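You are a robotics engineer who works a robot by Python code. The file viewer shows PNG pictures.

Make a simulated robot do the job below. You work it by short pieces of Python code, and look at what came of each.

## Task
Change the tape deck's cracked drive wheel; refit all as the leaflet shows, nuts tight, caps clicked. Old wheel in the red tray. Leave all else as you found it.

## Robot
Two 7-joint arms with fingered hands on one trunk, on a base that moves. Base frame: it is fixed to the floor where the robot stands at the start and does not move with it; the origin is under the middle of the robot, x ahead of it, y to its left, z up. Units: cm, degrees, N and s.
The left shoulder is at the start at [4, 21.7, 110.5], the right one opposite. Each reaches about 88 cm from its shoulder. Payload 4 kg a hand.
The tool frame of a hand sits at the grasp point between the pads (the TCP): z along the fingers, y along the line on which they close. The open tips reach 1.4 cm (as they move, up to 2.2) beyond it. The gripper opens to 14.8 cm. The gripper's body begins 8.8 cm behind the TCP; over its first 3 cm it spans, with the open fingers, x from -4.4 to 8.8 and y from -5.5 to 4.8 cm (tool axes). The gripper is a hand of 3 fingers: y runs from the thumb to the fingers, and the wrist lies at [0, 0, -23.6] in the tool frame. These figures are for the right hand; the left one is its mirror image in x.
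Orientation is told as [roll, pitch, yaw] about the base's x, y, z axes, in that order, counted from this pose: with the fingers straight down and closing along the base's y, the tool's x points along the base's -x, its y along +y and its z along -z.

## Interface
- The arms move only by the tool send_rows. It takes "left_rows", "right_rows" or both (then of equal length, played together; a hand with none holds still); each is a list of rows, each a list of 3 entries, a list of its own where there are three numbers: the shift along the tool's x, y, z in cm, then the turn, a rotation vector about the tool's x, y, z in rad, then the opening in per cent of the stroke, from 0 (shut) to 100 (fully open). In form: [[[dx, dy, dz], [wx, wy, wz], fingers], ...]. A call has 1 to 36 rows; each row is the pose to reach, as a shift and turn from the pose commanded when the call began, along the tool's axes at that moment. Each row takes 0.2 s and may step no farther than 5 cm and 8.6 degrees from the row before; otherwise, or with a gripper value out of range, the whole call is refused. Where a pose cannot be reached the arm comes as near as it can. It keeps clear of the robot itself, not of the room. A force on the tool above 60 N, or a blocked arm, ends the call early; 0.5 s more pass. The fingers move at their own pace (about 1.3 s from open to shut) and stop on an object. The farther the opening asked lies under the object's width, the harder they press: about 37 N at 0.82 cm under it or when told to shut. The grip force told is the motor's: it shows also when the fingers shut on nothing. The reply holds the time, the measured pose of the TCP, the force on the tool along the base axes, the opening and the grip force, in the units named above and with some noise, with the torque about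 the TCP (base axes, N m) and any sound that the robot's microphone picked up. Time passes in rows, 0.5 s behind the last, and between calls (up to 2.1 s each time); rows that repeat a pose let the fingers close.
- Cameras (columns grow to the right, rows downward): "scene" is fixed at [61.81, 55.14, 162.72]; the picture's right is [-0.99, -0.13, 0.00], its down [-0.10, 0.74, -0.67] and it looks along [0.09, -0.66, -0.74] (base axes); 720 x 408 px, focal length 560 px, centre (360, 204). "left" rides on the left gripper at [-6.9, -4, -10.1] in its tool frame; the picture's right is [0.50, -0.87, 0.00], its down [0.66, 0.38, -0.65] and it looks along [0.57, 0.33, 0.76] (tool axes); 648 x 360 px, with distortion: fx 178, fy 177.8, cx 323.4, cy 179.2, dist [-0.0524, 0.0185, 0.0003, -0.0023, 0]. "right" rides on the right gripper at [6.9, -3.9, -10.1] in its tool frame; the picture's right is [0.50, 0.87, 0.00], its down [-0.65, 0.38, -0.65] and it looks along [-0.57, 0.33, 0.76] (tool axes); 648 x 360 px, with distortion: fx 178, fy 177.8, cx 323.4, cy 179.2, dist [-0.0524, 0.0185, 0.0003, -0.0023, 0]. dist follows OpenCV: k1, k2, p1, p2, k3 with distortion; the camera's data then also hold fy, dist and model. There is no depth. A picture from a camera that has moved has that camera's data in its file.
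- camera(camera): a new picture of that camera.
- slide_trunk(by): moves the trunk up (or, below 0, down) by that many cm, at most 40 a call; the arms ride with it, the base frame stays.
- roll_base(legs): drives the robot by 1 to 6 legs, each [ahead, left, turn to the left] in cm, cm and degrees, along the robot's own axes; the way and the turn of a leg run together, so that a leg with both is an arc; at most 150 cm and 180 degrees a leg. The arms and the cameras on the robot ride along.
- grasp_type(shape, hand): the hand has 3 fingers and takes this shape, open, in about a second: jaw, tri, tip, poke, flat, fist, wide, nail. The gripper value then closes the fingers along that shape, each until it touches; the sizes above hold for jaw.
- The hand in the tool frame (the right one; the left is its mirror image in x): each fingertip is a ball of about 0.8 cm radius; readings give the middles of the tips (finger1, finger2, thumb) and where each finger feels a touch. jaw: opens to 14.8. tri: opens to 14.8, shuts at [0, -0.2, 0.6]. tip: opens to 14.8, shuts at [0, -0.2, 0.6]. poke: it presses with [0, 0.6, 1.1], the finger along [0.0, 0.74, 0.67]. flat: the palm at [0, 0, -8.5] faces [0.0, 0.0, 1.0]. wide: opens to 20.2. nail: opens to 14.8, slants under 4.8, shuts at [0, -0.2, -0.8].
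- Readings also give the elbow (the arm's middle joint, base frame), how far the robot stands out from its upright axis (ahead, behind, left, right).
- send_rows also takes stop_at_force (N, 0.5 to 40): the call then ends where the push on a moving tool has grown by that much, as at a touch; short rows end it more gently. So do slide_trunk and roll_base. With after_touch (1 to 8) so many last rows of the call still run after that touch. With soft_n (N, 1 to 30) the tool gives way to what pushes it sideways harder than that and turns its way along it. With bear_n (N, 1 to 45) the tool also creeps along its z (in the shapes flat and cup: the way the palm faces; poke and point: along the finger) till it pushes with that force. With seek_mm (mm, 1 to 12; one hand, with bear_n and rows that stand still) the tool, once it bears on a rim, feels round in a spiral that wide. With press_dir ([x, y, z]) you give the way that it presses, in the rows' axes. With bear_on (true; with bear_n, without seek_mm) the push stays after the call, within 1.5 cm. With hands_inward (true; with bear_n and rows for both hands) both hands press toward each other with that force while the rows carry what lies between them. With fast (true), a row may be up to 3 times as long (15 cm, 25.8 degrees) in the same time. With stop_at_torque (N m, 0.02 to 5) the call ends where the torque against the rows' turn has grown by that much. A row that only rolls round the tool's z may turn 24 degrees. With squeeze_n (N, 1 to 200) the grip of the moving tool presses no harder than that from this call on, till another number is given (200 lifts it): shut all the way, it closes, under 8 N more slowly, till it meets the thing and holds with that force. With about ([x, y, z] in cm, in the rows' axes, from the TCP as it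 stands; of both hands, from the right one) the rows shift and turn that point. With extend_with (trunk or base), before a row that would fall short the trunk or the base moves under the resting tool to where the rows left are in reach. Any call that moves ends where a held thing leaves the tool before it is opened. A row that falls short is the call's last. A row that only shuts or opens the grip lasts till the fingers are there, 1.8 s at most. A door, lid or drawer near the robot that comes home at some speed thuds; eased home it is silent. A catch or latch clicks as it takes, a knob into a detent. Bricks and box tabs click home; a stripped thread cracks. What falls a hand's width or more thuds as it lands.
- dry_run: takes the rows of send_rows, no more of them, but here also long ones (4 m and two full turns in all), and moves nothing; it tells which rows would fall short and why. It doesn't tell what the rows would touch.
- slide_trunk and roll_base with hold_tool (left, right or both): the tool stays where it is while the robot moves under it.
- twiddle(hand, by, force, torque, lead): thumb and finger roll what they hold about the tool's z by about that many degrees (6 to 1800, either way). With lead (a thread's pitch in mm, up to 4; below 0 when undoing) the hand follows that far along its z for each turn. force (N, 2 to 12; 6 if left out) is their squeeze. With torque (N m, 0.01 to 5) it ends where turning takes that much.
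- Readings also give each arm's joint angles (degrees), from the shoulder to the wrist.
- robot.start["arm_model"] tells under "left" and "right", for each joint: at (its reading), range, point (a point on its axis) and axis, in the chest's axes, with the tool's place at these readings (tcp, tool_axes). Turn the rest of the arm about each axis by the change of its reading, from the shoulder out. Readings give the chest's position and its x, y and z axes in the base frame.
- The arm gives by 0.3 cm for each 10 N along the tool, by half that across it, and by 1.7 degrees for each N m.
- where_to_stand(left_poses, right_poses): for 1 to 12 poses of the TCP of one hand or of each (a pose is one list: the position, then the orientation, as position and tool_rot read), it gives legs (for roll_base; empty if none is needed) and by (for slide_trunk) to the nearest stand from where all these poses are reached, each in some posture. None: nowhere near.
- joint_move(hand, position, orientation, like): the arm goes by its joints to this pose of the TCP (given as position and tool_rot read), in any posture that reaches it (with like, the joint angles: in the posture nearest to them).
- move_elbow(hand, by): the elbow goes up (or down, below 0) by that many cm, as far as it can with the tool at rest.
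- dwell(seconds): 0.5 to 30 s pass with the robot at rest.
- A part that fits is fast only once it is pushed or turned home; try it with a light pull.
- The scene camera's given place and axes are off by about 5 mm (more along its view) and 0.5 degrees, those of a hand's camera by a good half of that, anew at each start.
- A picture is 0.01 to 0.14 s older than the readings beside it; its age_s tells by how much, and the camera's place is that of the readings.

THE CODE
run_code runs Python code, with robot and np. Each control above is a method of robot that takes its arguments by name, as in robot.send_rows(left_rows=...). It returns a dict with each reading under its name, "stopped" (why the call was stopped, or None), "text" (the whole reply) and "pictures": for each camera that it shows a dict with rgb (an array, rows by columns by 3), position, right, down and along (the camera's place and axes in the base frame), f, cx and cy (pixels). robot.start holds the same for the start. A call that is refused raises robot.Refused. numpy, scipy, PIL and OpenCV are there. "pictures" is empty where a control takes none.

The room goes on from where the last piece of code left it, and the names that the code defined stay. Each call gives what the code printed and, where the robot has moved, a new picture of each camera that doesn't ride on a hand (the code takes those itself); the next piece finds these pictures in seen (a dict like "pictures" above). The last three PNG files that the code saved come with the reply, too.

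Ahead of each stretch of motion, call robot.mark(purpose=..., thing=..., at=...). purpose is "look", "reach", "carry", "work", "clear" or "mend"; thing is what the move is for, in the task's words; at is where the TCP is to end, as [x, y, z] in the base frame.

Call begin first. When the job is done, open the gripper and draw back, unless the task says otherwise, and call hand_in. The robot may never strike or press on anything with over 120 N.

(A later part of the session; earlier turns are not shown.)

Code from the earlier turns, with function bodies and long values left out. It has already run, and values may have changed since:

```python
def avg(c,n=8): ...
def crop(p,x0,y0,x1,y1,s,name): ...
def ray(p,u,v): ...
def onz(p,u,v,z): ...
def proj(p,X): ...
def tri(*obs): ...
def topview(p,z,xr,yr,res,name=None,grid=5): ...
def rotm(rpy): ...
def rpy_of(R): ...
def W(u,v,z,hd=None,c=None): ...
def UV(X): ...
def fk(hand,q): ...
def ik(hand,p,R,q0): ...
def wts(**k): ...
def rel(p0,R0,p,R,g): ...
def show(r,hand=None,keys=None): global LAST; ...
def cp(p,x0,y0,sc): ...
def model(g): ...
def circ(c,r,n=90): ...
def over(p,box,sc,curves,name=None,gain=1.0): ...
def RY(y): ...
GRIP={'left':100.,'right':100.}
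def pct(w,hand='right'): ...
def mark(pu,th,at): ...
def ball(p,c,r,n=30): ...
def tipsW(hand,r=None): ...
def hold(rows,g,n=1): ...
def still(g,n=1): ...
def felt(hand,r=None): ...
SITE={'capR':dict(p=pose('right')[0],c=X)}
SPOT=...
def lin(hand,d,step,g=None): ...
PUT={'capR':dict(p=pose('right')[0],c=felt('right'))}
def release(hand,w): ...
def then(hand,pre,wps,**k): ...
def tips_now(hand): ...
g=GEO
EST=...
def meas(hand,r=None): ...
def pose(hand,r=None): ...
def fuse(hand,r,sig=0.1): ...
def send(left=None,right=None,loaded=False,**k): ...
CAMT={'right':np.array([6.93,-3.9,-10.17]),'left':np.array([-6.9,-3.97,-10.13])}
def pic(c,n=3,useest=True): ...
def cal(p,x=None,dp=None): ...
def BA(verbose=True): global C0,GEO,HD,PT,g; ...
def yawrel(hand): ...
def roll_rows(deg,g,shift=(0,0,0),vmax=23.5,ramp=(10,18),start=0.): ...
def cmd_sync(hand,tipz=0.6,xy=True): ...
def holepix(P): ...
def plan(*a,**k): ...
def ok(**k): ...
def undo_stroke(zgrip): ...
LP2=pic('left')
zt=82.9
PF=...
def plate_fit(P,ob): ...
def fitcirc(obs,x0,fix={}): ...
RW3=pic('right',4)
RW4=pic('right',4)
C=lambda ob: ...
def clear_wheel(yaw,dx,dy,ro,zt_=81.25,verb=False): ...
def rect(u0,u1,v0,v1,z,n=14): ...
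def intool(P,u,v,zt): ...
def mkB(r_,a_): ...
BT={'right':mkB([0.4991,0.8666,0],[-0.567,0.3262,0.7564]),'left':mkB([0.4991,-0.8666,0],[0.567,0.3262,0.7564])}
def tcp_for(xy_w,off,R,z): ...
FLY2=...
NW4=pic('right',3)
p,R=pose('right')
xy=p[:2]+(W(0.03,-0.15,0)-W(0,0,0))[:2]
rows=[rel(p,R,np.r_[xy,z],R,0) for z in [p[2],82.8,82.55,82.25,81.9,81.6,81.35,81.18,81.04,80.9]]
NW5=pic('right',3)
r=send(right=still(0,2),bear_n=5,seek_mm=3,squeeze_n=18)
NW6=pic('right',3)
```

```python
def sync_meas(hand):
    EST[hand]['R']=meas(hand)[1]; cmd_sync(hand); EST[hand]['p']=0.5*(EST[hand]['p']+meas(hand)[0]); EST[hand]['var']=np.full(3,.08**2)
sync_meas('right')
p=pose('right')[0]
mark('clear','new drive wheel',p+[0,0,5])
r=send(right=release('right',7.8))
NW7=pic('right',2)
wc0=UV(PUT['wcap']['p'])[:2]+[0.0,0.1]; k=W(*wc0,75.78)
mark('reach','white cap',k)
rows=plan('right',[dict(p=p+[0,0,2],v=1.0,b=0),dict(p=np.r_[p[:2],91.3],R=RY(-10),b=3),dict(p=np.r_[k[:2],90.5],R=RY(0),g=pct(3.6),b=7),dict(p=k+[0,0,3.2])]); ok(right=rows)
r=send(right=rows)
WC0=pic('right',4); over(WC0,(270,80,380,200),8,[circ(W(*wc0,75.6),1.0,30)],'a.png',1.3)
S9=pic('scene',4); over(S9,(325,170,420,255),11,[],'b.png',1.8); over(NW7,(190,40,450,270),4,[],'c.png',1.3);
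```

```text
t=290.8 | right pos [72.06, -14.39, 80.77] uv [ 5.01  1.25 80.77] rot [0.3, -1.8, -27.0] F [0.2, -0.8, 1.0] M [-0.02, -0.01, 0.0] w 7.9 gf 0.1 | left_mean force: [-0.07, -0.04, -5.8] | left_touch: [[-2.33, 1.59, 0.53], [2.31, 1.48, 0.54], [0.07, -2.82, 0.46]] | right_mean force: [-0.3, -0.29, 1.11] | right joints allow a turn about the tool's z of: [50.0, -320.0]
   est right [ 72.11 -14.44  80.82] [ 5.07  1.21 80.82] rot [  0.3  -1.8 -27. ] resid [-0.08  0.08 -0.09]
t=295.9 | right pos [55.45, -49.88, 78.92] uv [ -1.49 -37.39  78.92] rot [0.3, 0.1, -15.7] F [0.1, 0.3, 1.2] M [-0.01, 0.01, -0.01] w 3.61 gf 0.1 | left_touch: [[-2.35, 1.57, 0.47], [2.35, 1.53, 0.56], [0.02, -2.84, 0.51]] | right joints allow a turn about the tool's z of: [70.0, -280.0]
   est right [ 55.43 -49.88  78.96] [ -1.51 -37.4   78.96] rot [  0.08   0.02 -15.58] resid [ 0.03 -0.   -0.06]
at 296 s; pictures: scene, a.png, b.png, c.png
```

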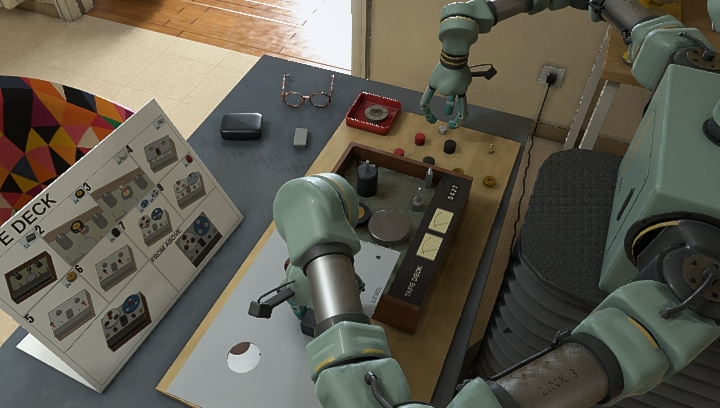

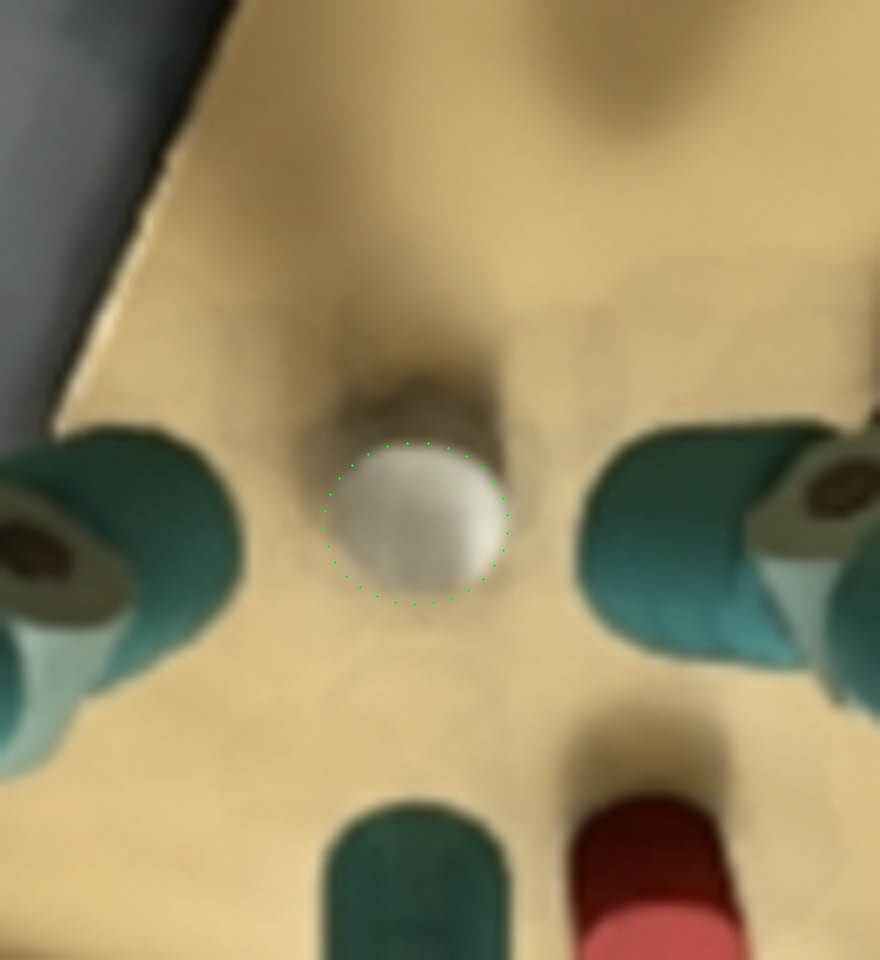

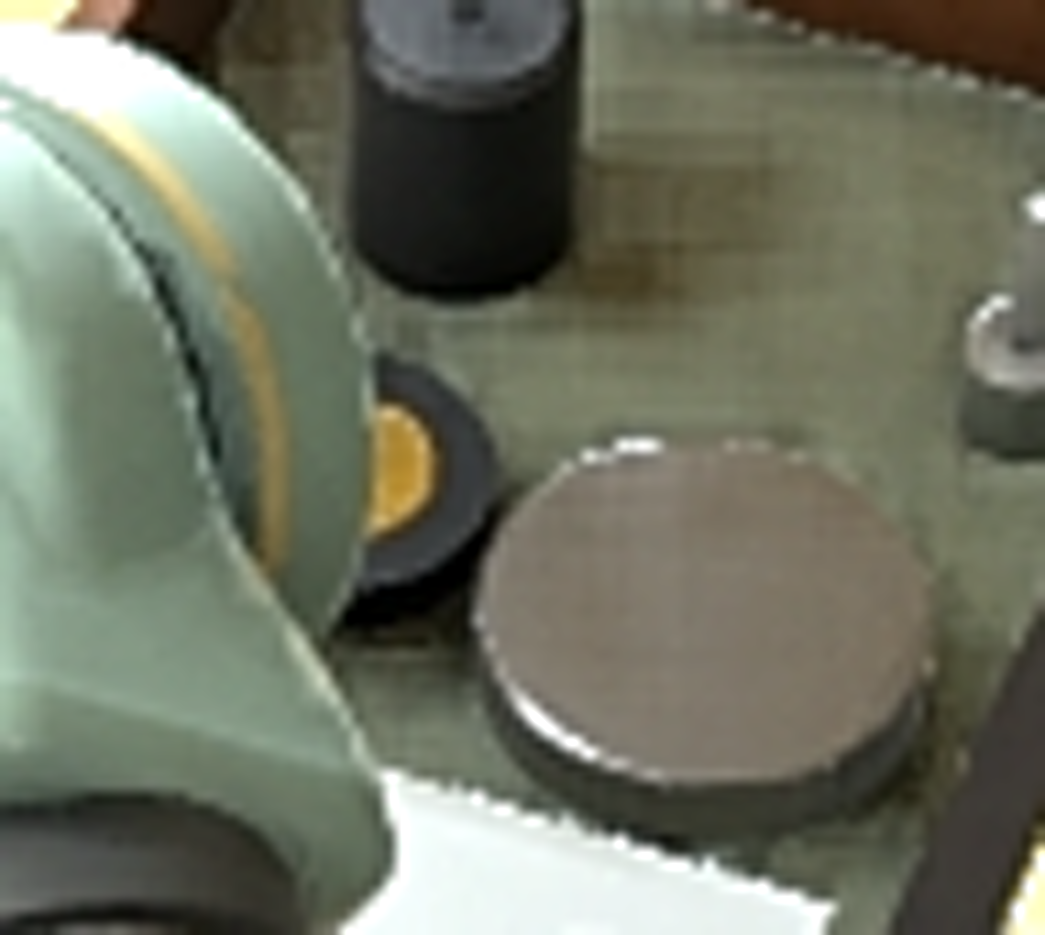

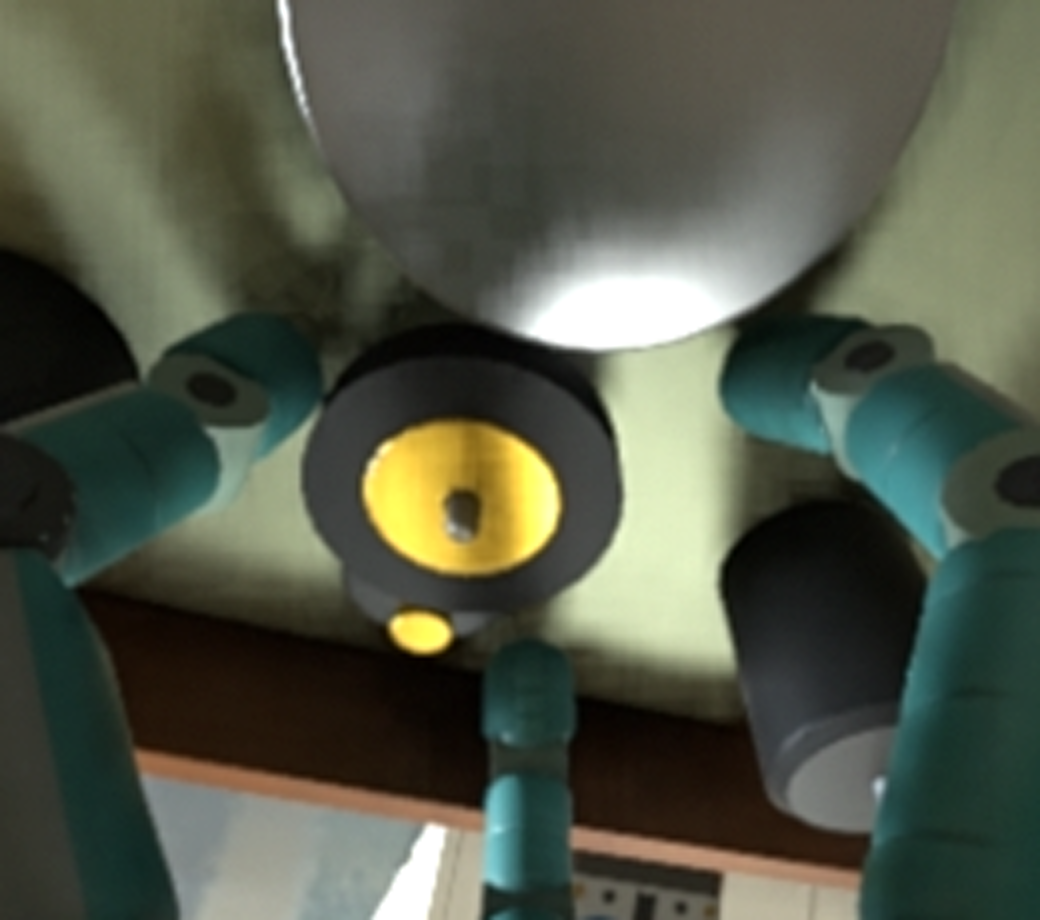

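```python
print(pose('right'),UV(pose('right')[0]))
print(SITE.keys(),PUT.keys(),SPOT.keys())
for k in SITE: print(k,SITE[k])
for k in PUT: print(k,PUT[k])
print(GRIP)
```

```text
<lambda> (ob)
(array([ 55.43238042, -49.87856868,  78.95837   ]), array([[-9.63275126e-01,  2.68516345e-01, -6.73288772e-05],
       [ 2.68516001e-01,  9.63274238e-01,  1.37815964e-03],
       [ 4.34914562e-04,  1.30946802e-03, -9.99999048e-01]])) [ -1.51 -37.4   78.96]
dict_keys(['capR', 'capL', 'reelL', 'reelR', 'knobR', 'knobL', 'nutL', 'plate', 'wcap']) dict_keys(['capR', 'capL', 'reelL', 'reelR', 'knobR', 'knobL', 'nutR', 'nutL', 'wcap']) dict_keys(['capR', 'capL', 'knobR', 'knobL', 'nutR', 'nutL', 'wcap', 'reelL', 'reelR'])
capR {'p': array([ 70.38, -24.12,  87.02]), 'c': array([ 70.42863076, -24.14651123,  86.41657159])}
capL {'p': array([75.01, -7.69, 87.09]), 'c': array([75.11866212, -7.70662544, 86.52023098])}
reelL {'p': array([74.97, -7.69, 85.82]), 'c': array([75.08074587, -7.83274203, 85.20996532])}
reelR {'p': array([ 70.53, -23.84,  85.64]), 'c': array([ 70.50171663, -23.96922606,  85.02978318])}
knobR {'p': array([ 60.11, -20.78,  84.52]), 'c': array([ 60.00605038, -20.50720914,  84.06261938])}
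knobL {'p': array([64.2 , -5.25, 84.51]), 'c': array([64.23044484, -5.06094362, 83.97763287])}
nutL {'p': array([65.99589606,  1.11308267, 84.55600792])}
plate {'p': array([ 63.92943859, -13.44189153,  84.92184269]), 'R': array([[-2.67674458e-01, -9.63509404e-01,  1.16699884e-04],
       [-9.63509312e-01,  2.67674484e-01,  4.20436699e-04],
       [-4.36332294e-04,  9.87410443e-08, -9.99999905e-01]]), 'm': array([ 64.04, -13.38,  84.79])}
wcap {'p': array([ 71.64023422, -15.56315477,  82.59331383]), 'c': array([ 71.59349759, -15.38075129,  81.98953921])}
capR {'p': array([ 64.99, -39.24,  75.72]), 'c': array([ 65.04158756, -39.10533681,  75.17285047])}
capL {'p': array([ 60.62, -45.21,  75.92]), 'c': array([ 60.74024642, -45.23969798,  75.34354853])}
reelL {'p': array([83.4 , 13.36, 75.77]), 'c': array([83.55523496, 13.1538209 , 75.17371715]), 'R': array([[-0.77272298, -0.63472248,  0.00515381],
       [-0.63472181,  0.7727382 ,  0.00197475],
       [-0.00523596, -0.0017453 , -0.99998477]])}
reelR {'p': array([66.15, 18.29, 75.69]), 'c': array([66.08798585, 18.07866911, 75.09378833]), 'R': array([[-0.98292936,  0.18394508, -0.00375213],
       [ 0.18395023,  0.98293497, -0.00107344],
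       [ 0.00349065, -0.00174532, -0.99999238]])}
knobR {'p': array([ 58.23, -37.32,  75.57]), 'c': array([ 58.07989275, -37.06098346,  75.12369696])}
knobL {'p': array([ 53.75, -43.41,  75.65]), 'c': array([ 53.85764481, -43.22923876,  75.44301794])}
nutR {'p': array([ 51.65594901, -35.4664292 ,  75.72651391]), 'c': array([ 51.6638721 , -35.44633867,  75.2606293 ]), 'R': array([[ 2.50789371e-01, -9.68041297e-01,  8.59673168e-04],
       [-9.68040934e-01, -2.50787978e-01,  1.46305916e-03],
       [-1.20070599e-03, -1.19911850e-03, -9.99998560e-01]])}
nutL {'p': array([ 44.94326334, -33.54223185,  75.75260044]), 'c': array([ 44.89616464, -33.64620306,  75.19301611]), 'R': array([[ 2.49520738e-01, -9.68368747e-01, -1.17123094e-03],
       [-9.68368570e-01, -2.49521963e-01,  1.05034559e-03],
       [-1.30936969e-03,  8.72100227e-04, -9.99998762e-01]])}
wcap {'p': array([ 55.39319796, -49.97448345,  75.73038562]), 'c': array([ 55.40923803, -49.79565615,  75.18358795])}
{'left': 0.0, 'right': 24.324324324324323}
at 296 s; pictures: none, as the robot has not moved
```

```python
S=pic('scene'); Rr=pic('right'); Ll=pic('left')
from PIL import Image
Image.fromarray(S['rgb'].astype(np.uint8)).resize((1440,816),Image.LANCZOS).save('s.png')
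Image.fromarray(Rr['rgb'].astype(np.uint8)).resize((1296,720),Image.LANCZOS).save('r.png')
Image.fromarray(Ll['rgb'].astype(np.uint8)).resize((1296,720),Image.LANCZOS).save('l.png')
```

```text
at 296 s; pictures: s.png, r.png, l.png
```

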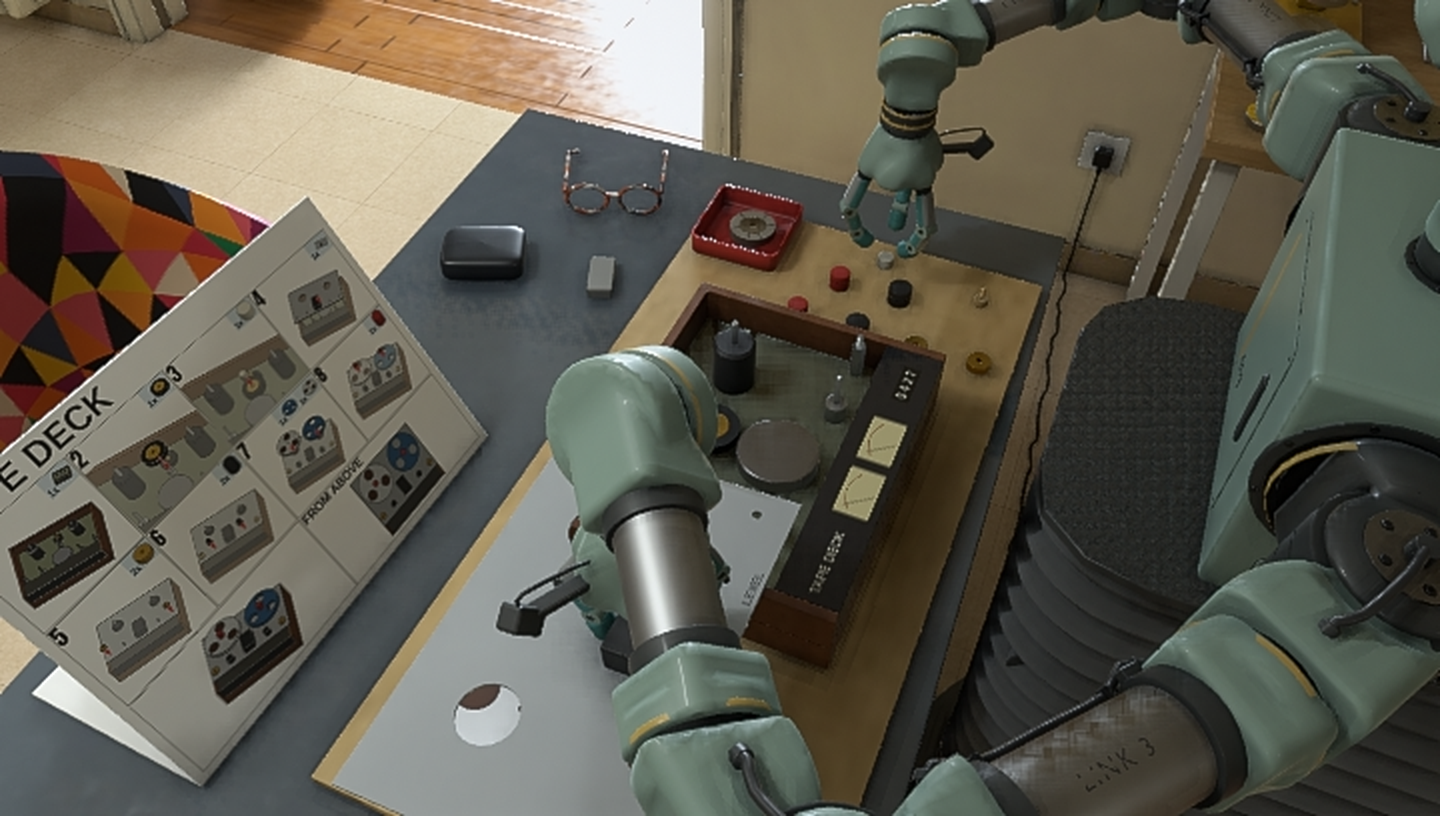

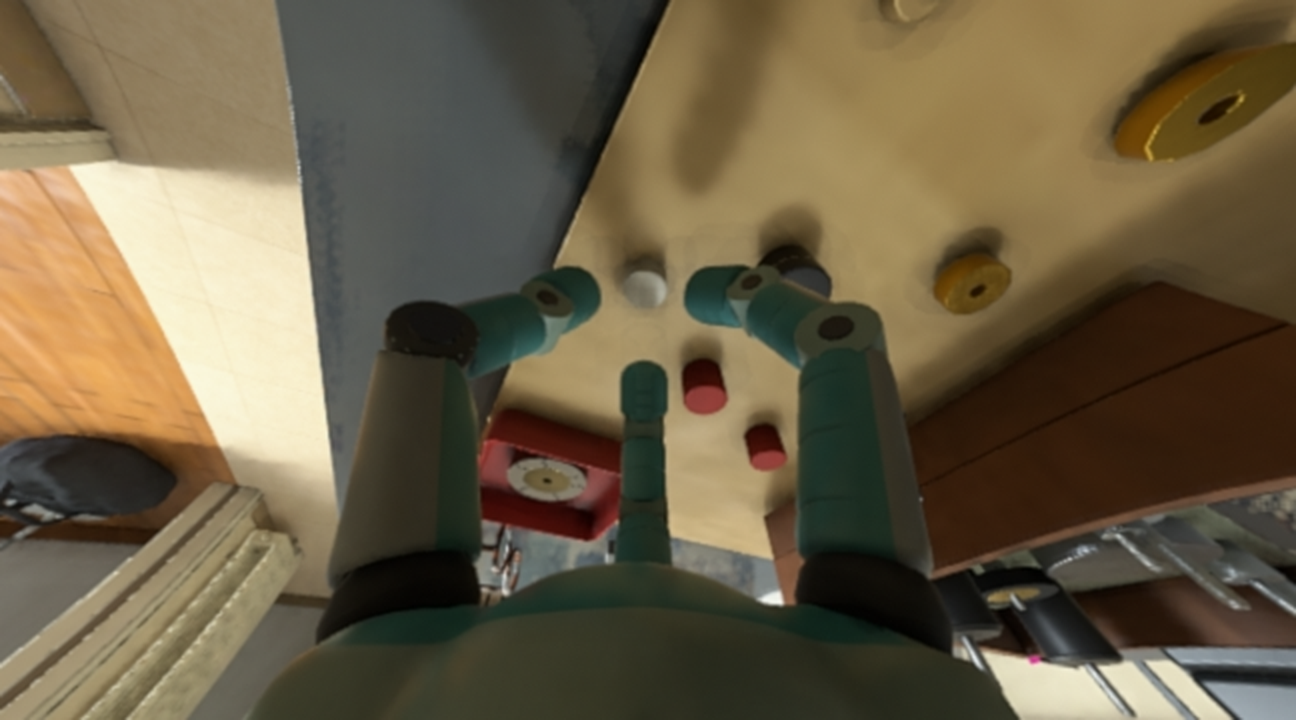

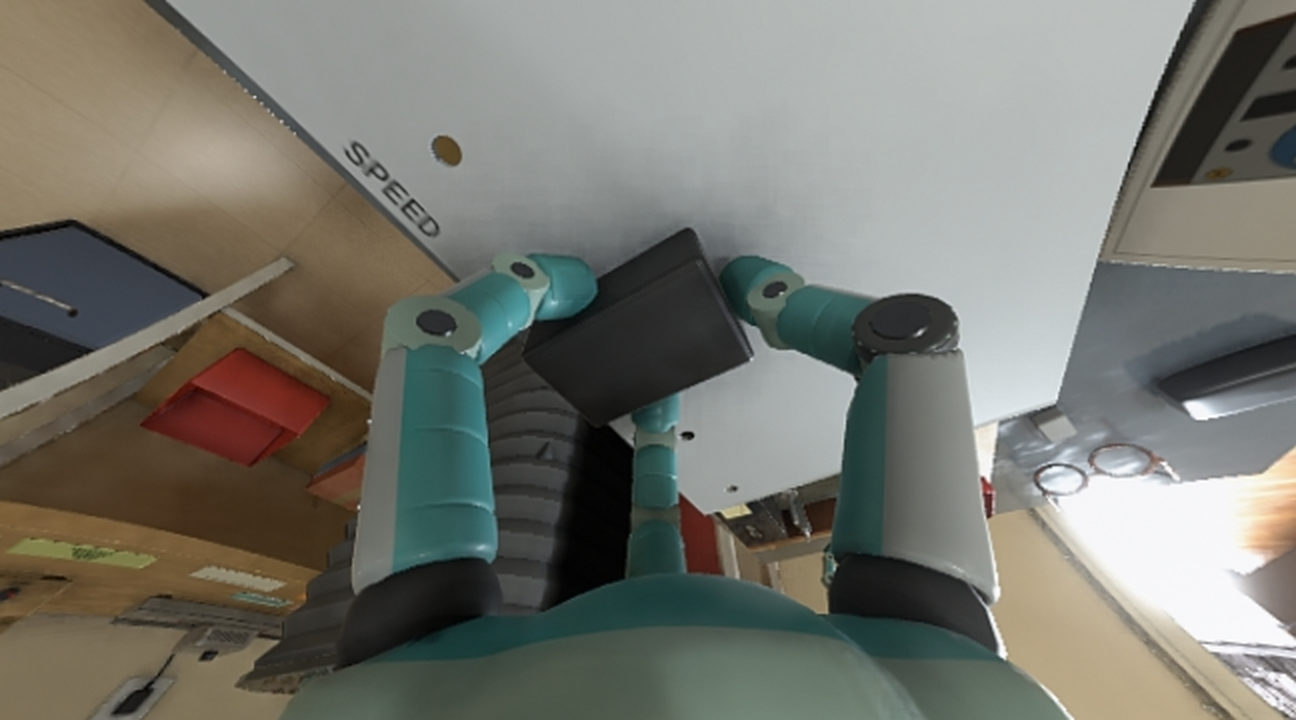

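```python
p0,_=pose('right')
tgt=np.r_[W(-1.53,-37.41,0)[:2],75.80]
mark('reach','white cap',tgt)
rows=plan('right',[dict(p=tgt,R=RY(0),g=GRIP['right'])],vmax=1.2,vend=0.4)
print(len(rows))
r=send(right=rows)
WC1=pic('right'); 
r=send(right=still(0),squeeze_n=20); X=felt('right')
WC2=pic('right')
im=np.hstack([over(WC1,(262,110,382,220),6,[]),over(WC2,(262,110,382,220),6,[])]); Image.fromarray(im).save('a.png')
```

```text
3
t=297.0 | right pos [55.4, -49.78, 75.78] uv [ -1.57 -37.31  75.78] rot [-0.2, -0.1, -15.8] F [0.0, -0.7, 0.5] M [-0.01, -0.02, -0.01] w 3.61 gf 0.0 | left_touch: [[-2.3, 1.62, 0.47], [2.25, 1.5, 0.47], [-0.07, -2.87, 0.55]] | right joints allow a turn about the tool's z of: [70.0, -280.0]
   est right [ 55.41 -49.86  75.79] [ -1.54 -37.38  75.79] rot [ -0.05  -0.02 -15.6 ] resid [-0.01  0.1  -0.02]
t=298.4 | right pos [55.38, -49.79, 75.78] uv [ -1.58 -37.33  75.78] rot [-0.2, -0.1, -15.8] F [0.3, 0.5, -0.8] M [0.03, 0.0, -0.01] w 1.53 gf 19.6 | left_mean force: [-0.03, -0.04, -5.72] | left_touch: [[-2.3, 1.6, 0.51], [2.3, 1.46, 0.5], [0.01, -2.85, 0.54]] | right_mean force: [0.15, -0.06, 0.21] | right_touch: [[0.88, 0.62, 0.66], [-0.83, 0.51, 0.51], [0.09, -0.93, 0.55]] | right joints allow a turn about the tool's z of: [70.0, -280.0]
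   est right [ 55.4  -49.84  75.79] [ -1.55 -37.37  75.79] rot [ -0.09  -0.04 -15.65] resid [-0.03  0.07 -0.01]
tips [[1.43, 0.82, 0.53], [-1.19, 0.62, 0.48], [-0.07, -1.35, 0.47]] centre(tool) [0.17 0.09] dia 1.32 world [ 55.24 -49.66  75.29] uv [ -1.75 -37.24  75.29]
at 298 s; pictures: scene, a.png
```

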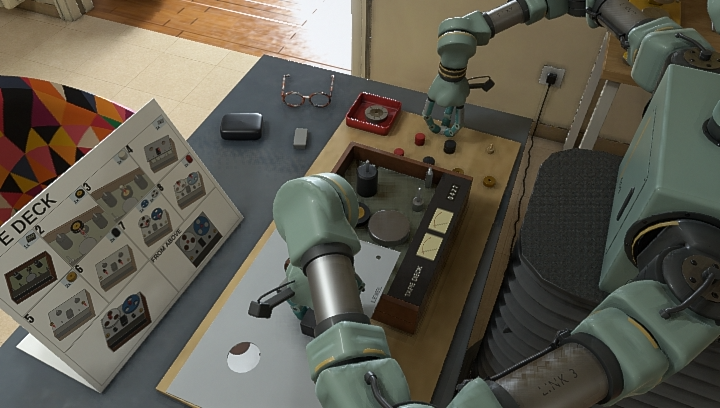

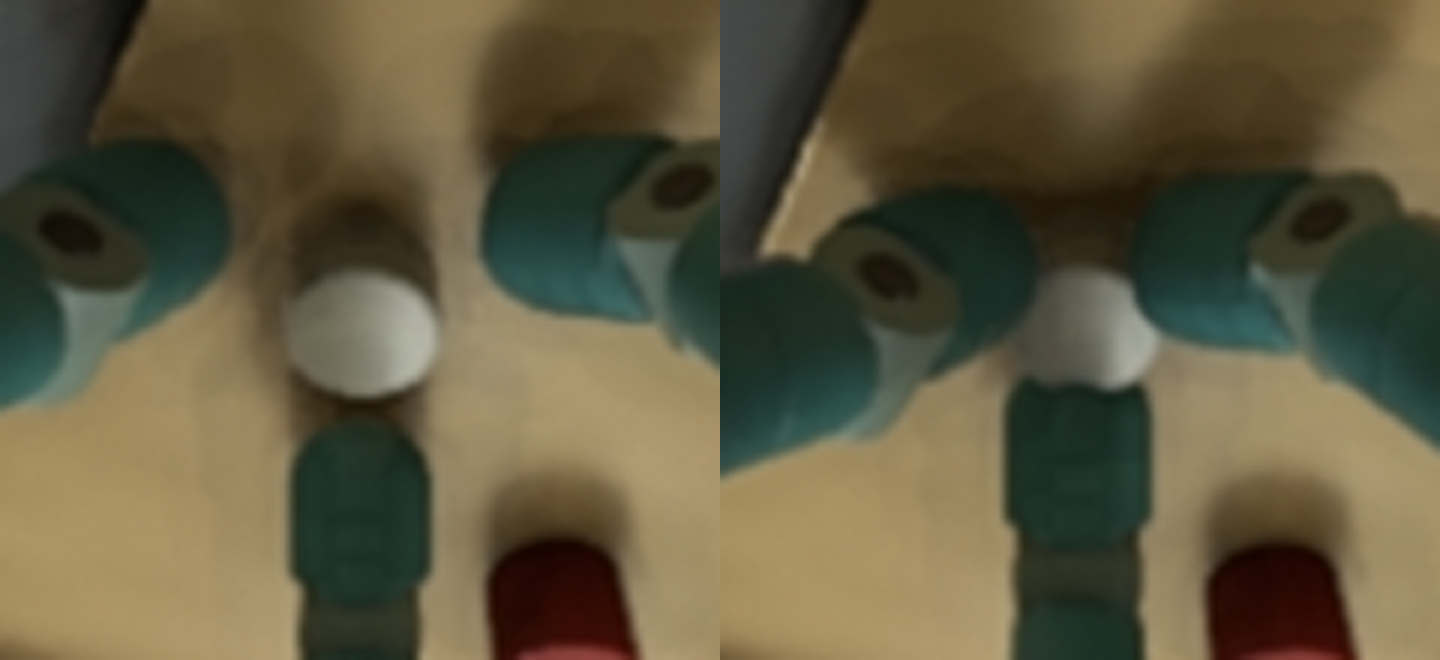

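```python
p0,_=pose('right')
off=np.array([0.15,0.09])
hov=tcp_for(W(4.9,0,0),off,RY(0),85.6)
mark('carry','white cap',np.r_[hov[:2],82.6])
rows=plan('right',[dict(p=p0+[0,0,5],v=2.5,b=2),dict(p=W(0.5,-28,90.8),b=4),dict(p=np.r_[hov[:2],90.8],b=4),dict(p=hov,R=RY(0),v=2.5)])
print(len(rows)); ok(right=rows)
P_=np.array([p0+pose('right')[1]@np.array(r_[0]) for r_ in rows]); print(np.array([UV(x) for x in P_]))
```

```text
17
[[-1.550e+00 -3.737e+01  7.702e+01]
 [-1.540e+00 -3.734e+01  7.934e+01]
 [-1.370e+00 -3.653e+01  8.160e+01]
 [-8.400e-01 -3.411e+01  8.427e+01]
 [-2.100e-01 -3.124e+01  8.734e+01]
 [ 2.500e-01 -2.905e+01  8.933e+01]
 [ 6.500e-01 -2.695e+01  9.036e+01]
 [ 1.090e+00 -2.440e+01  9.079e+01]
 [ 1.720e+00 -2.051e+01  9.080e+01]
 [ 2.450e+00 -1.602e+01  9.080e+01]
 [ 3.190e+00 -1.152e+01  9.080e+01]
 [ 3.920e+00 -7.030e+00  9.080e+01]
 [ 4.520e+00 -3.330e+00  9.076e+01]
 [ 4.840e+00 -1.370e+00  9.006e+01]
 [ 5.010e+00 -3.500e-01  8.859e+01]
 [ 5.050e+00 -9.000e-02  8.663e+01]
 [ 5.050e+00 -9.000e-02  8.560e+01]]
at 298 s; pictures: scene
```

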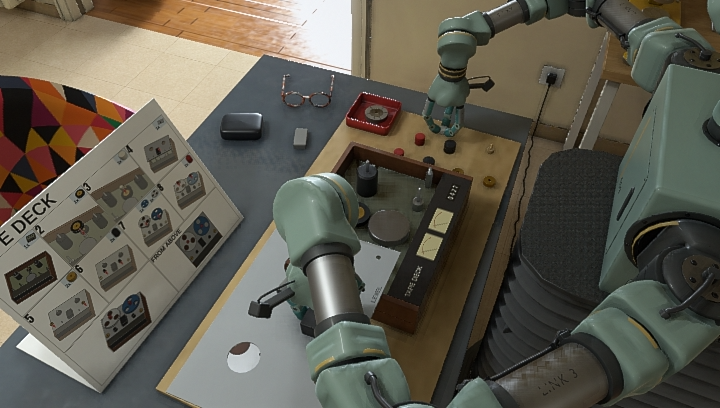

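```python
r=send(right=rows); X=felt('right')
WC3=pic('right',5)
ax=W(4.9,0,81.1)
im=np.hstack([over(WC3,(282,115,362,195),9,[],gain=1.5),over(RW4,(282,115,362,195),9,[],gain=1.5)]); Image.fromarray(im).save('a.png')
print(RW4['tcp'],UV(RW4['tcp']))
```

```text
t=302.9 | right pos [71.76, -15.7, 85.68] uv [ 5.07 -0.1  85.68] rot [0.2, 0.1, -15.3] F [-0.1, 1.2, 1.3] M [0.0, -0.02, -0.01] w 1.58 gf 14.3 | left_touch: [[-2.3, 1.58, 0.49], [2.3, 1.45, 0.57], [-0.05, -2.82, 0.5]] | right_touch: [[0.88, 0.65, 0.49], [-0.78, 0.46, 0.59], [0.09, -0.92, 0.61]] | right joints allow a turn about the tool's z of: [70.0, -300.0]
   est right [ 71.75 -15.69  85.62] [ 5.05 -0.09 85.62] rot [  0.05   0.03 -15.48] resid [ 0.02 -0.01  0.08]
tips [[1.43, 0.82, 0.53], [-1.19, 0.62, 0.48], [-0.07, -1.35, 0.47]] centre(tool) [0.17 0.09] dia 1.32 world [ 71.62 -15.57  85.19] uv [ 4.900e+00 -1.000e-02  8.519e+01]
[ 71.66297321 -15.5871343   85.56938251] [ 4.940e+00 -1.000e-02  8.557e+01]
at 303 s; pictures: scene, a.png
```

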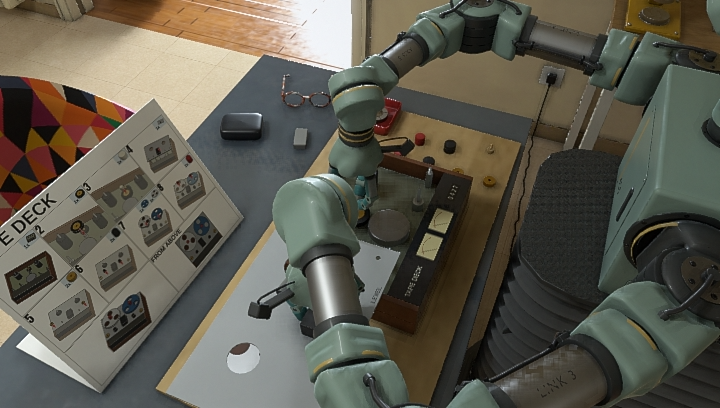

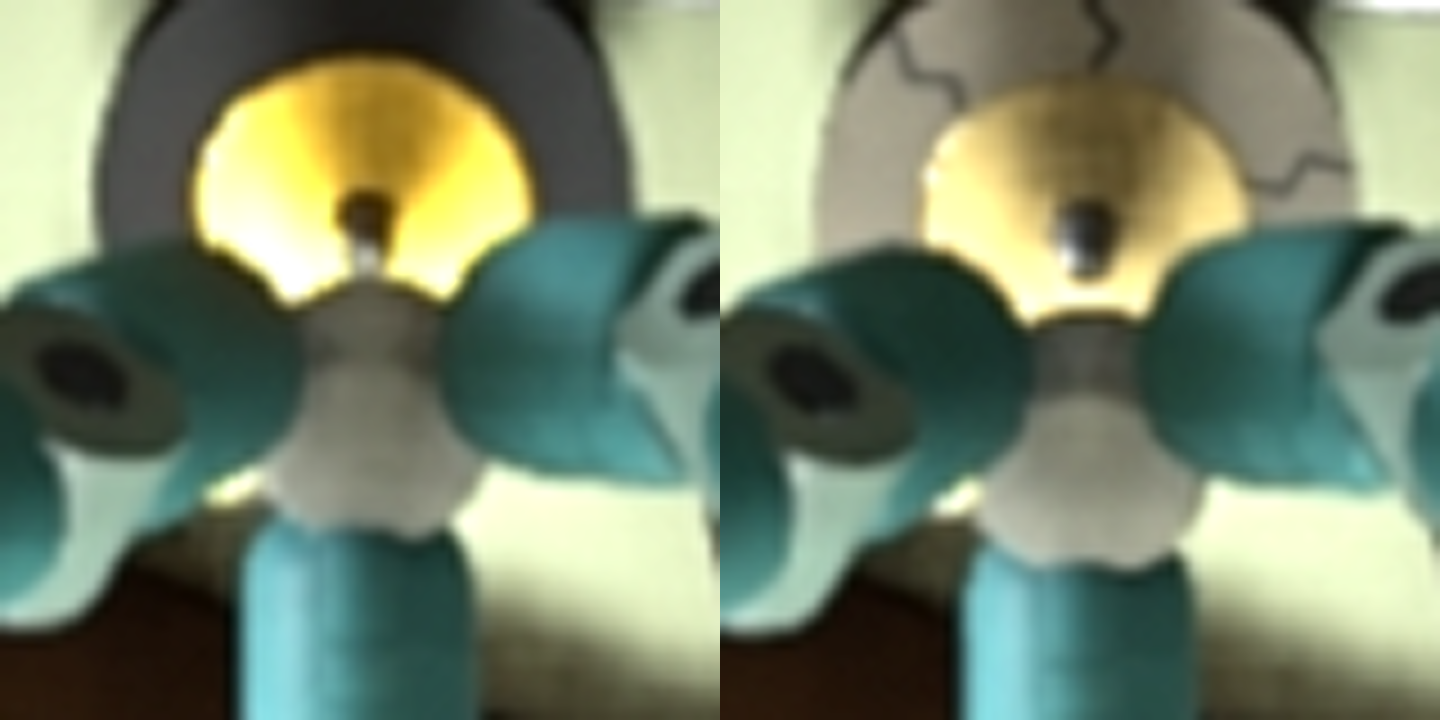

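```python
c=cp(WC3,282,115,9); c4=cp(RW4,282,115,9)
for zt_ in (0.1,0.2,0.3):
    print(zt_,'cap now',intool(*c(372,452),zt_).round(2),'cap then',intool(*c4(370,490),zt_).round(2))
print('axle now',intool(*c(367,214),85.62-81.1).round(2),'then',intool(*c4(365,228),85.57-81.1).round(2))
# overlay models
def toolcirc(P,cx,cy,z,r): 
    return np.array([P['tcp']+P['R']@x for x in circ([cx,cy,z],r,60)])
def tproj(P,pts):
    A=np.stack([P['right'],P['down'],P['along']],1); u_,_,vt=np.linalg.svd(A); A=u_@vt
    Rt=A@BT[P['cam']]; return np.array([P['position']+Rt@(np.array(x)-CAMT[P['cam']]) for x in pts])
def tc(P,cx,cy,z,r): return tproj(P,circ([cx,cy,z],r,60))
a=intool(*c(372,452),0.2); b=intool(*c4(370,490),0.15)
im=np.hstack([over(WC3,(282,115,362,195),9,[tc(WC3,a[0],a[1],0.2,1.0),tc(WC3,a[0],a[1],1.5,1.0)],gain=1.5),over(RW4,(282,115,362,195),9,[tc(RW4,b[0],b[1],0.15,1.0),tc(RW4,b[0],b[1],1.45,1.0)],gain=1.5)]); Image.fromarray(im).save('a.png')
```

```text
0.1 cap now [ 0.35 -0.1   0.1 ] cap then [0.01 0.08 0.1 ]
0.2 cap now [ 0.29 -0.06  0.2 ] cap then [-0.05  0.11  0.2 ]
0.3 cap now [ 0.23 -0.02  0.3 ] cap then [-0.12  0.15  0.3 ]
axle now [ 0.12 -0.03  4.52] then [-0.    0.02  4.47]
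at 303 s; pictures: a.png
```

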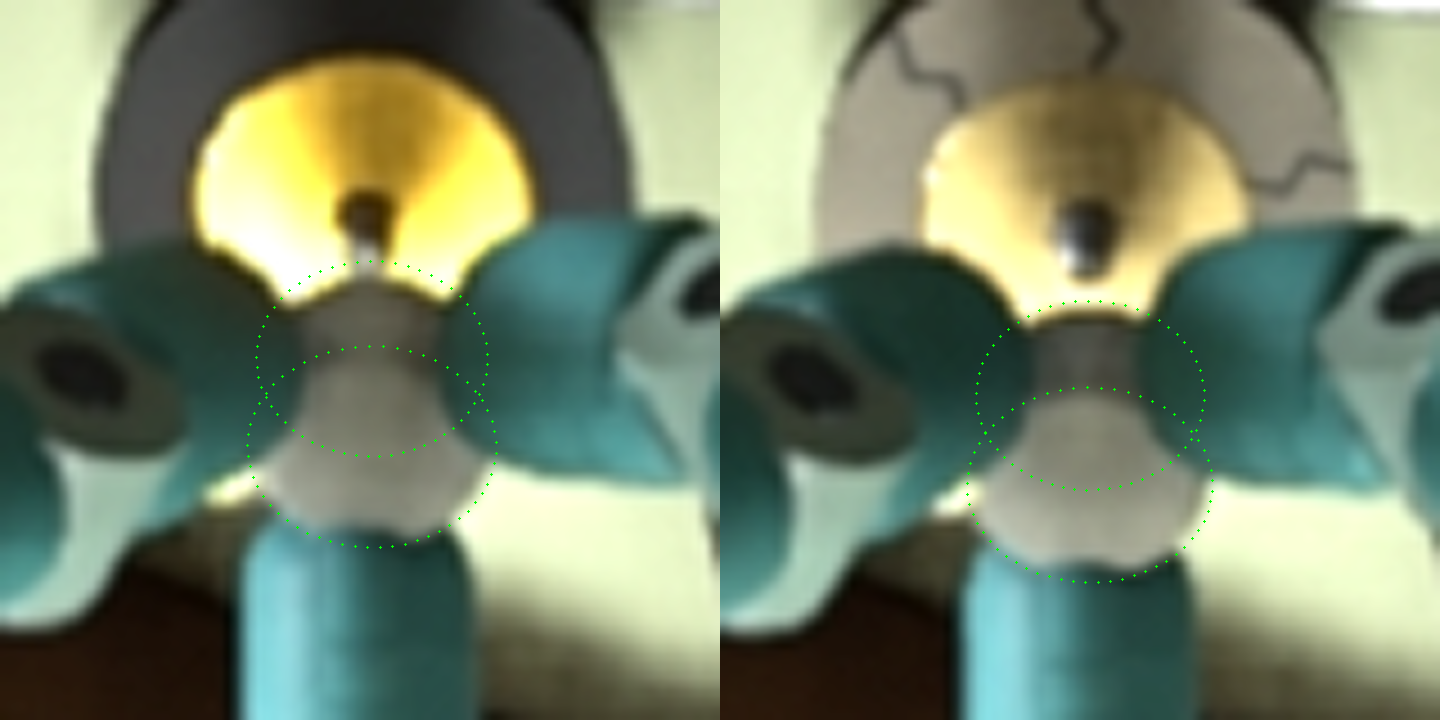

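```python
p0,R0=pose('right')
p1=p0+R0@np.array([-0.07,0.05,0]); 
mark('work','white cap',np.r_[p1[:2],82.6])
rows=[rel(p0,R0,np.r_[p1[:2],z],R0,0) for z in (85.0,84.4,83.9,83.6,83.35,83.1,82.9,82.7,82.55,82.4)]
r=send(right=rows,stop_at_force=8,squeeze_n=25); X=felt('right'); print(r['text'][-600:])
WC4=pic('right',5)
im=np.hstack([over(WC4,(282,115,362,195),9,[],gain=1.5),over(RW3,(282,115,362,195),9,[],gain=1.5)]); Image.fromarray(im).save('a.png')
```

```text
t=305.6 | right pos [71.78, -15.67, 82.75] uv [ 5.080e+00 -6.000e-02  8.275e+01] rot [0.2, 0.0, -15.3] F [-0.8, -0.2, 4.4] M [0.01, 0.0, -0.03] w 1.58 gf 24.9 | left_touch: [[-2.26, 1.64, 0.49], [2.33, 1.43, 0.51], [0.05, -2.85, 0.54]] | right_touch: [[0.99, 0.61, 0.47], [-0.71, 0.49, 0.51], [0.18, -0.84, 0.5]] | right joints allow a turn about the tool's z of: [60.0, -300.0] | heard: snap
   est right [ 71.83 -15.66  82.42] [ 5.120e+00 -4.000e-02  8.242e+01] rot [  0.05   0.03 -15.48] resid [-0.05 -0.01  0.35]
tips [[1.43, 0.82, 0.53], [-1.17, 0.66, 0.54], [0.0, -1.32, 0.46]] centre(tool) [0.17 0.12] dia 1.29 world [ 71.65 -15.51  82.24] uv [4.910e+00 6.000e-02 8.224e+01]
_shape: tip
right_fingertips: [[1.43, 0.82, 0.53], [-1.17, 0.66, 0.54], [0.0, -1.32, 0.46]]
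right_touch: [[0.99, 0.61, 0.47], [-0.71, 0.49, 0.51], [0.18, -0.84, 0.5]]
right_joint angles: [90.1, 8.9, -96.1, 80.3, -120.2, 100.7, 130.1]
right_elbow: [53.06, -37.01, 109.36]
right joints allow a turn about the tool's z of: [60.0, -300.0]
trunk travel left (down, up): [-26.7, 23.9]
robot x, y, heading: [20.72, -3.05, -15.3]
stands out: [58.8, 27.6, 58.1, 30.7]
chest position: [21.25, -2.73, 109.77]
chest axes: [[0.9641, -0.2656, -0.0046], [0.2656, 0.9641, -0.0018], [0.0049, 0.0005, 1.0]]
heard: snap
at 306 s; pictures: scene, a.png
```

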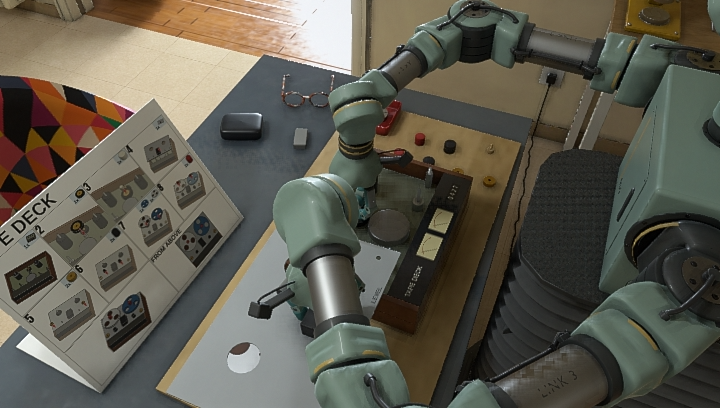

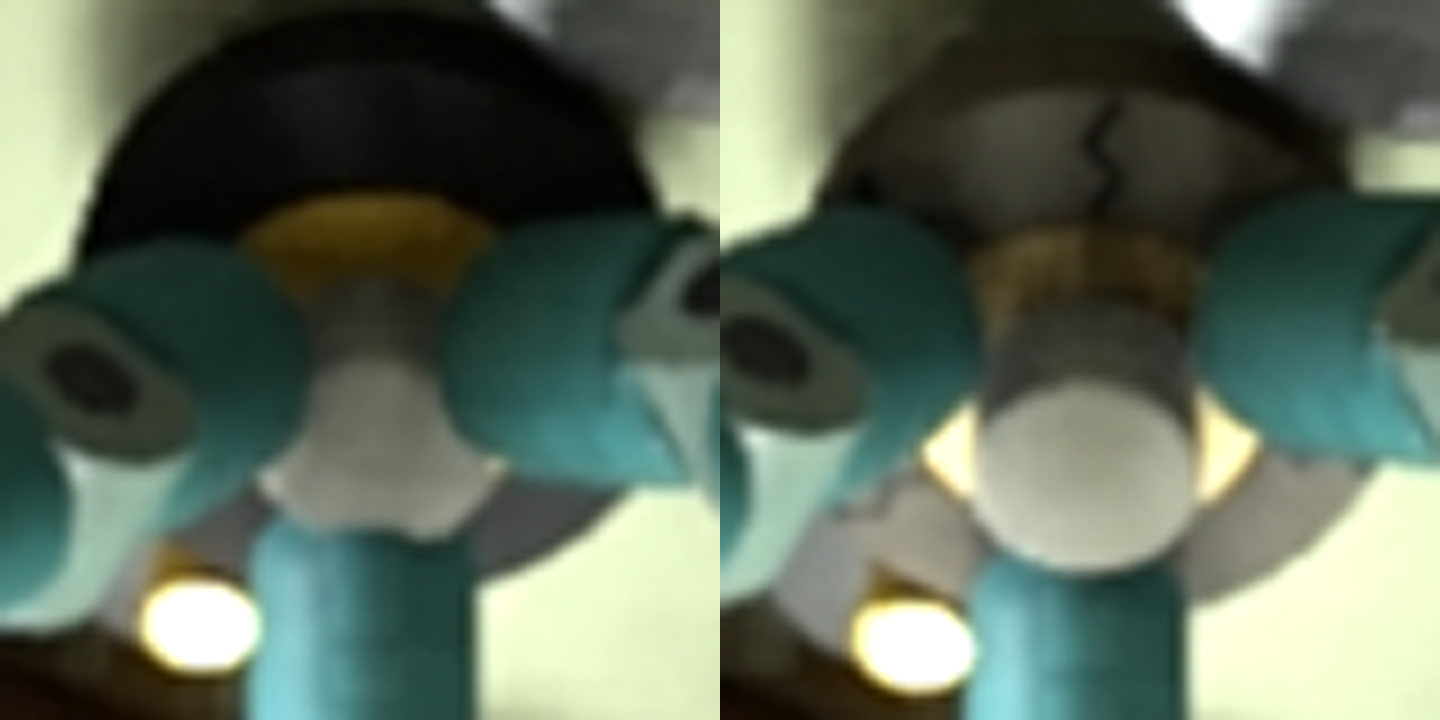

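```python
LP5=pic('left',6)
im=over(LP5,(60,0,556,280),2.9,[]); Image.fromarray(im).save('a.png')
im=over(LP2,(60,0,556,280),2.9,[]); Image.fromarray(im).save('b.png')
print(PF); print(g, zt)
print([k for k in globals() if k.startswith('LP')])
```

```text
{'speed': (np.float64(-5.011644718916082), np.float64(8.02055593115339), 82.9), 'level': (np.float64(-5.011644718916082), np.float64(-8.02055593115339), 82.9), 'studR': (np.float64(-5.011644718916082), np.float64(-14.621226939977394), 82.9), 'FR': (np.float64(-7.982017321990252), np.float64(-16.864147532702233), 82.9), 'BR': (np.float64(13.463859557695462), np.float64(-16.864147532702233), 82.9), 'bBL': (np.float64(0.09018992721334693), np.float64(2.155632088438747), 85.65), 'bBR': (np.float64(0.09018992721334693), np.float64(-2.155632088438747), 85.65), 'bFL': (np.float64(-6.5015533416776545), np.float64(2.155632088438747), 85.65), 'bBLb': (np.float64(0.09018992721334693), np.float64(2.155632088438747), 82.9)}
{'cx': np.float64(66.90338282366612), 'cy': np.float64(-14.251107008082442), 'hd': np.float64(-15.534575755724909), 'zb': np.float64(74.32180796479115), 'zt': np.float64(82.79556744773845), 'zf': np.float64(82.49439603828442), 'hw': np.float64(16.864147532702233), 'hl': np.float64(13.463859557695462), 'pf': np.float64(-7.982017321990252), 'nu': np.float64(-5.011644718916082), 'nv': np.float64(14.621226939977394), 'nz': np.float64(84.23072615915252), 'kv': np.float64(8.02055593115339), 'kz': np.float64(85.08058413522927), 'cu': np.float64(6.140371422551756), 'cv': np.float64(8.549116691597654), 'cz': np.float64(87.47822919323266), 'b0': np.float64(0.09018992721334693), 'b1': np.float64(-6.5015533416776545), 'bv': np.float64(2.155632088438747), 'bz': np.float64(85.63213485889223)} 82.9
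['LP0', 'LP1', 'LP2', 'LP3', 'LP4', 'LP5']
at 306 s; pictures: a.png, b.png
```

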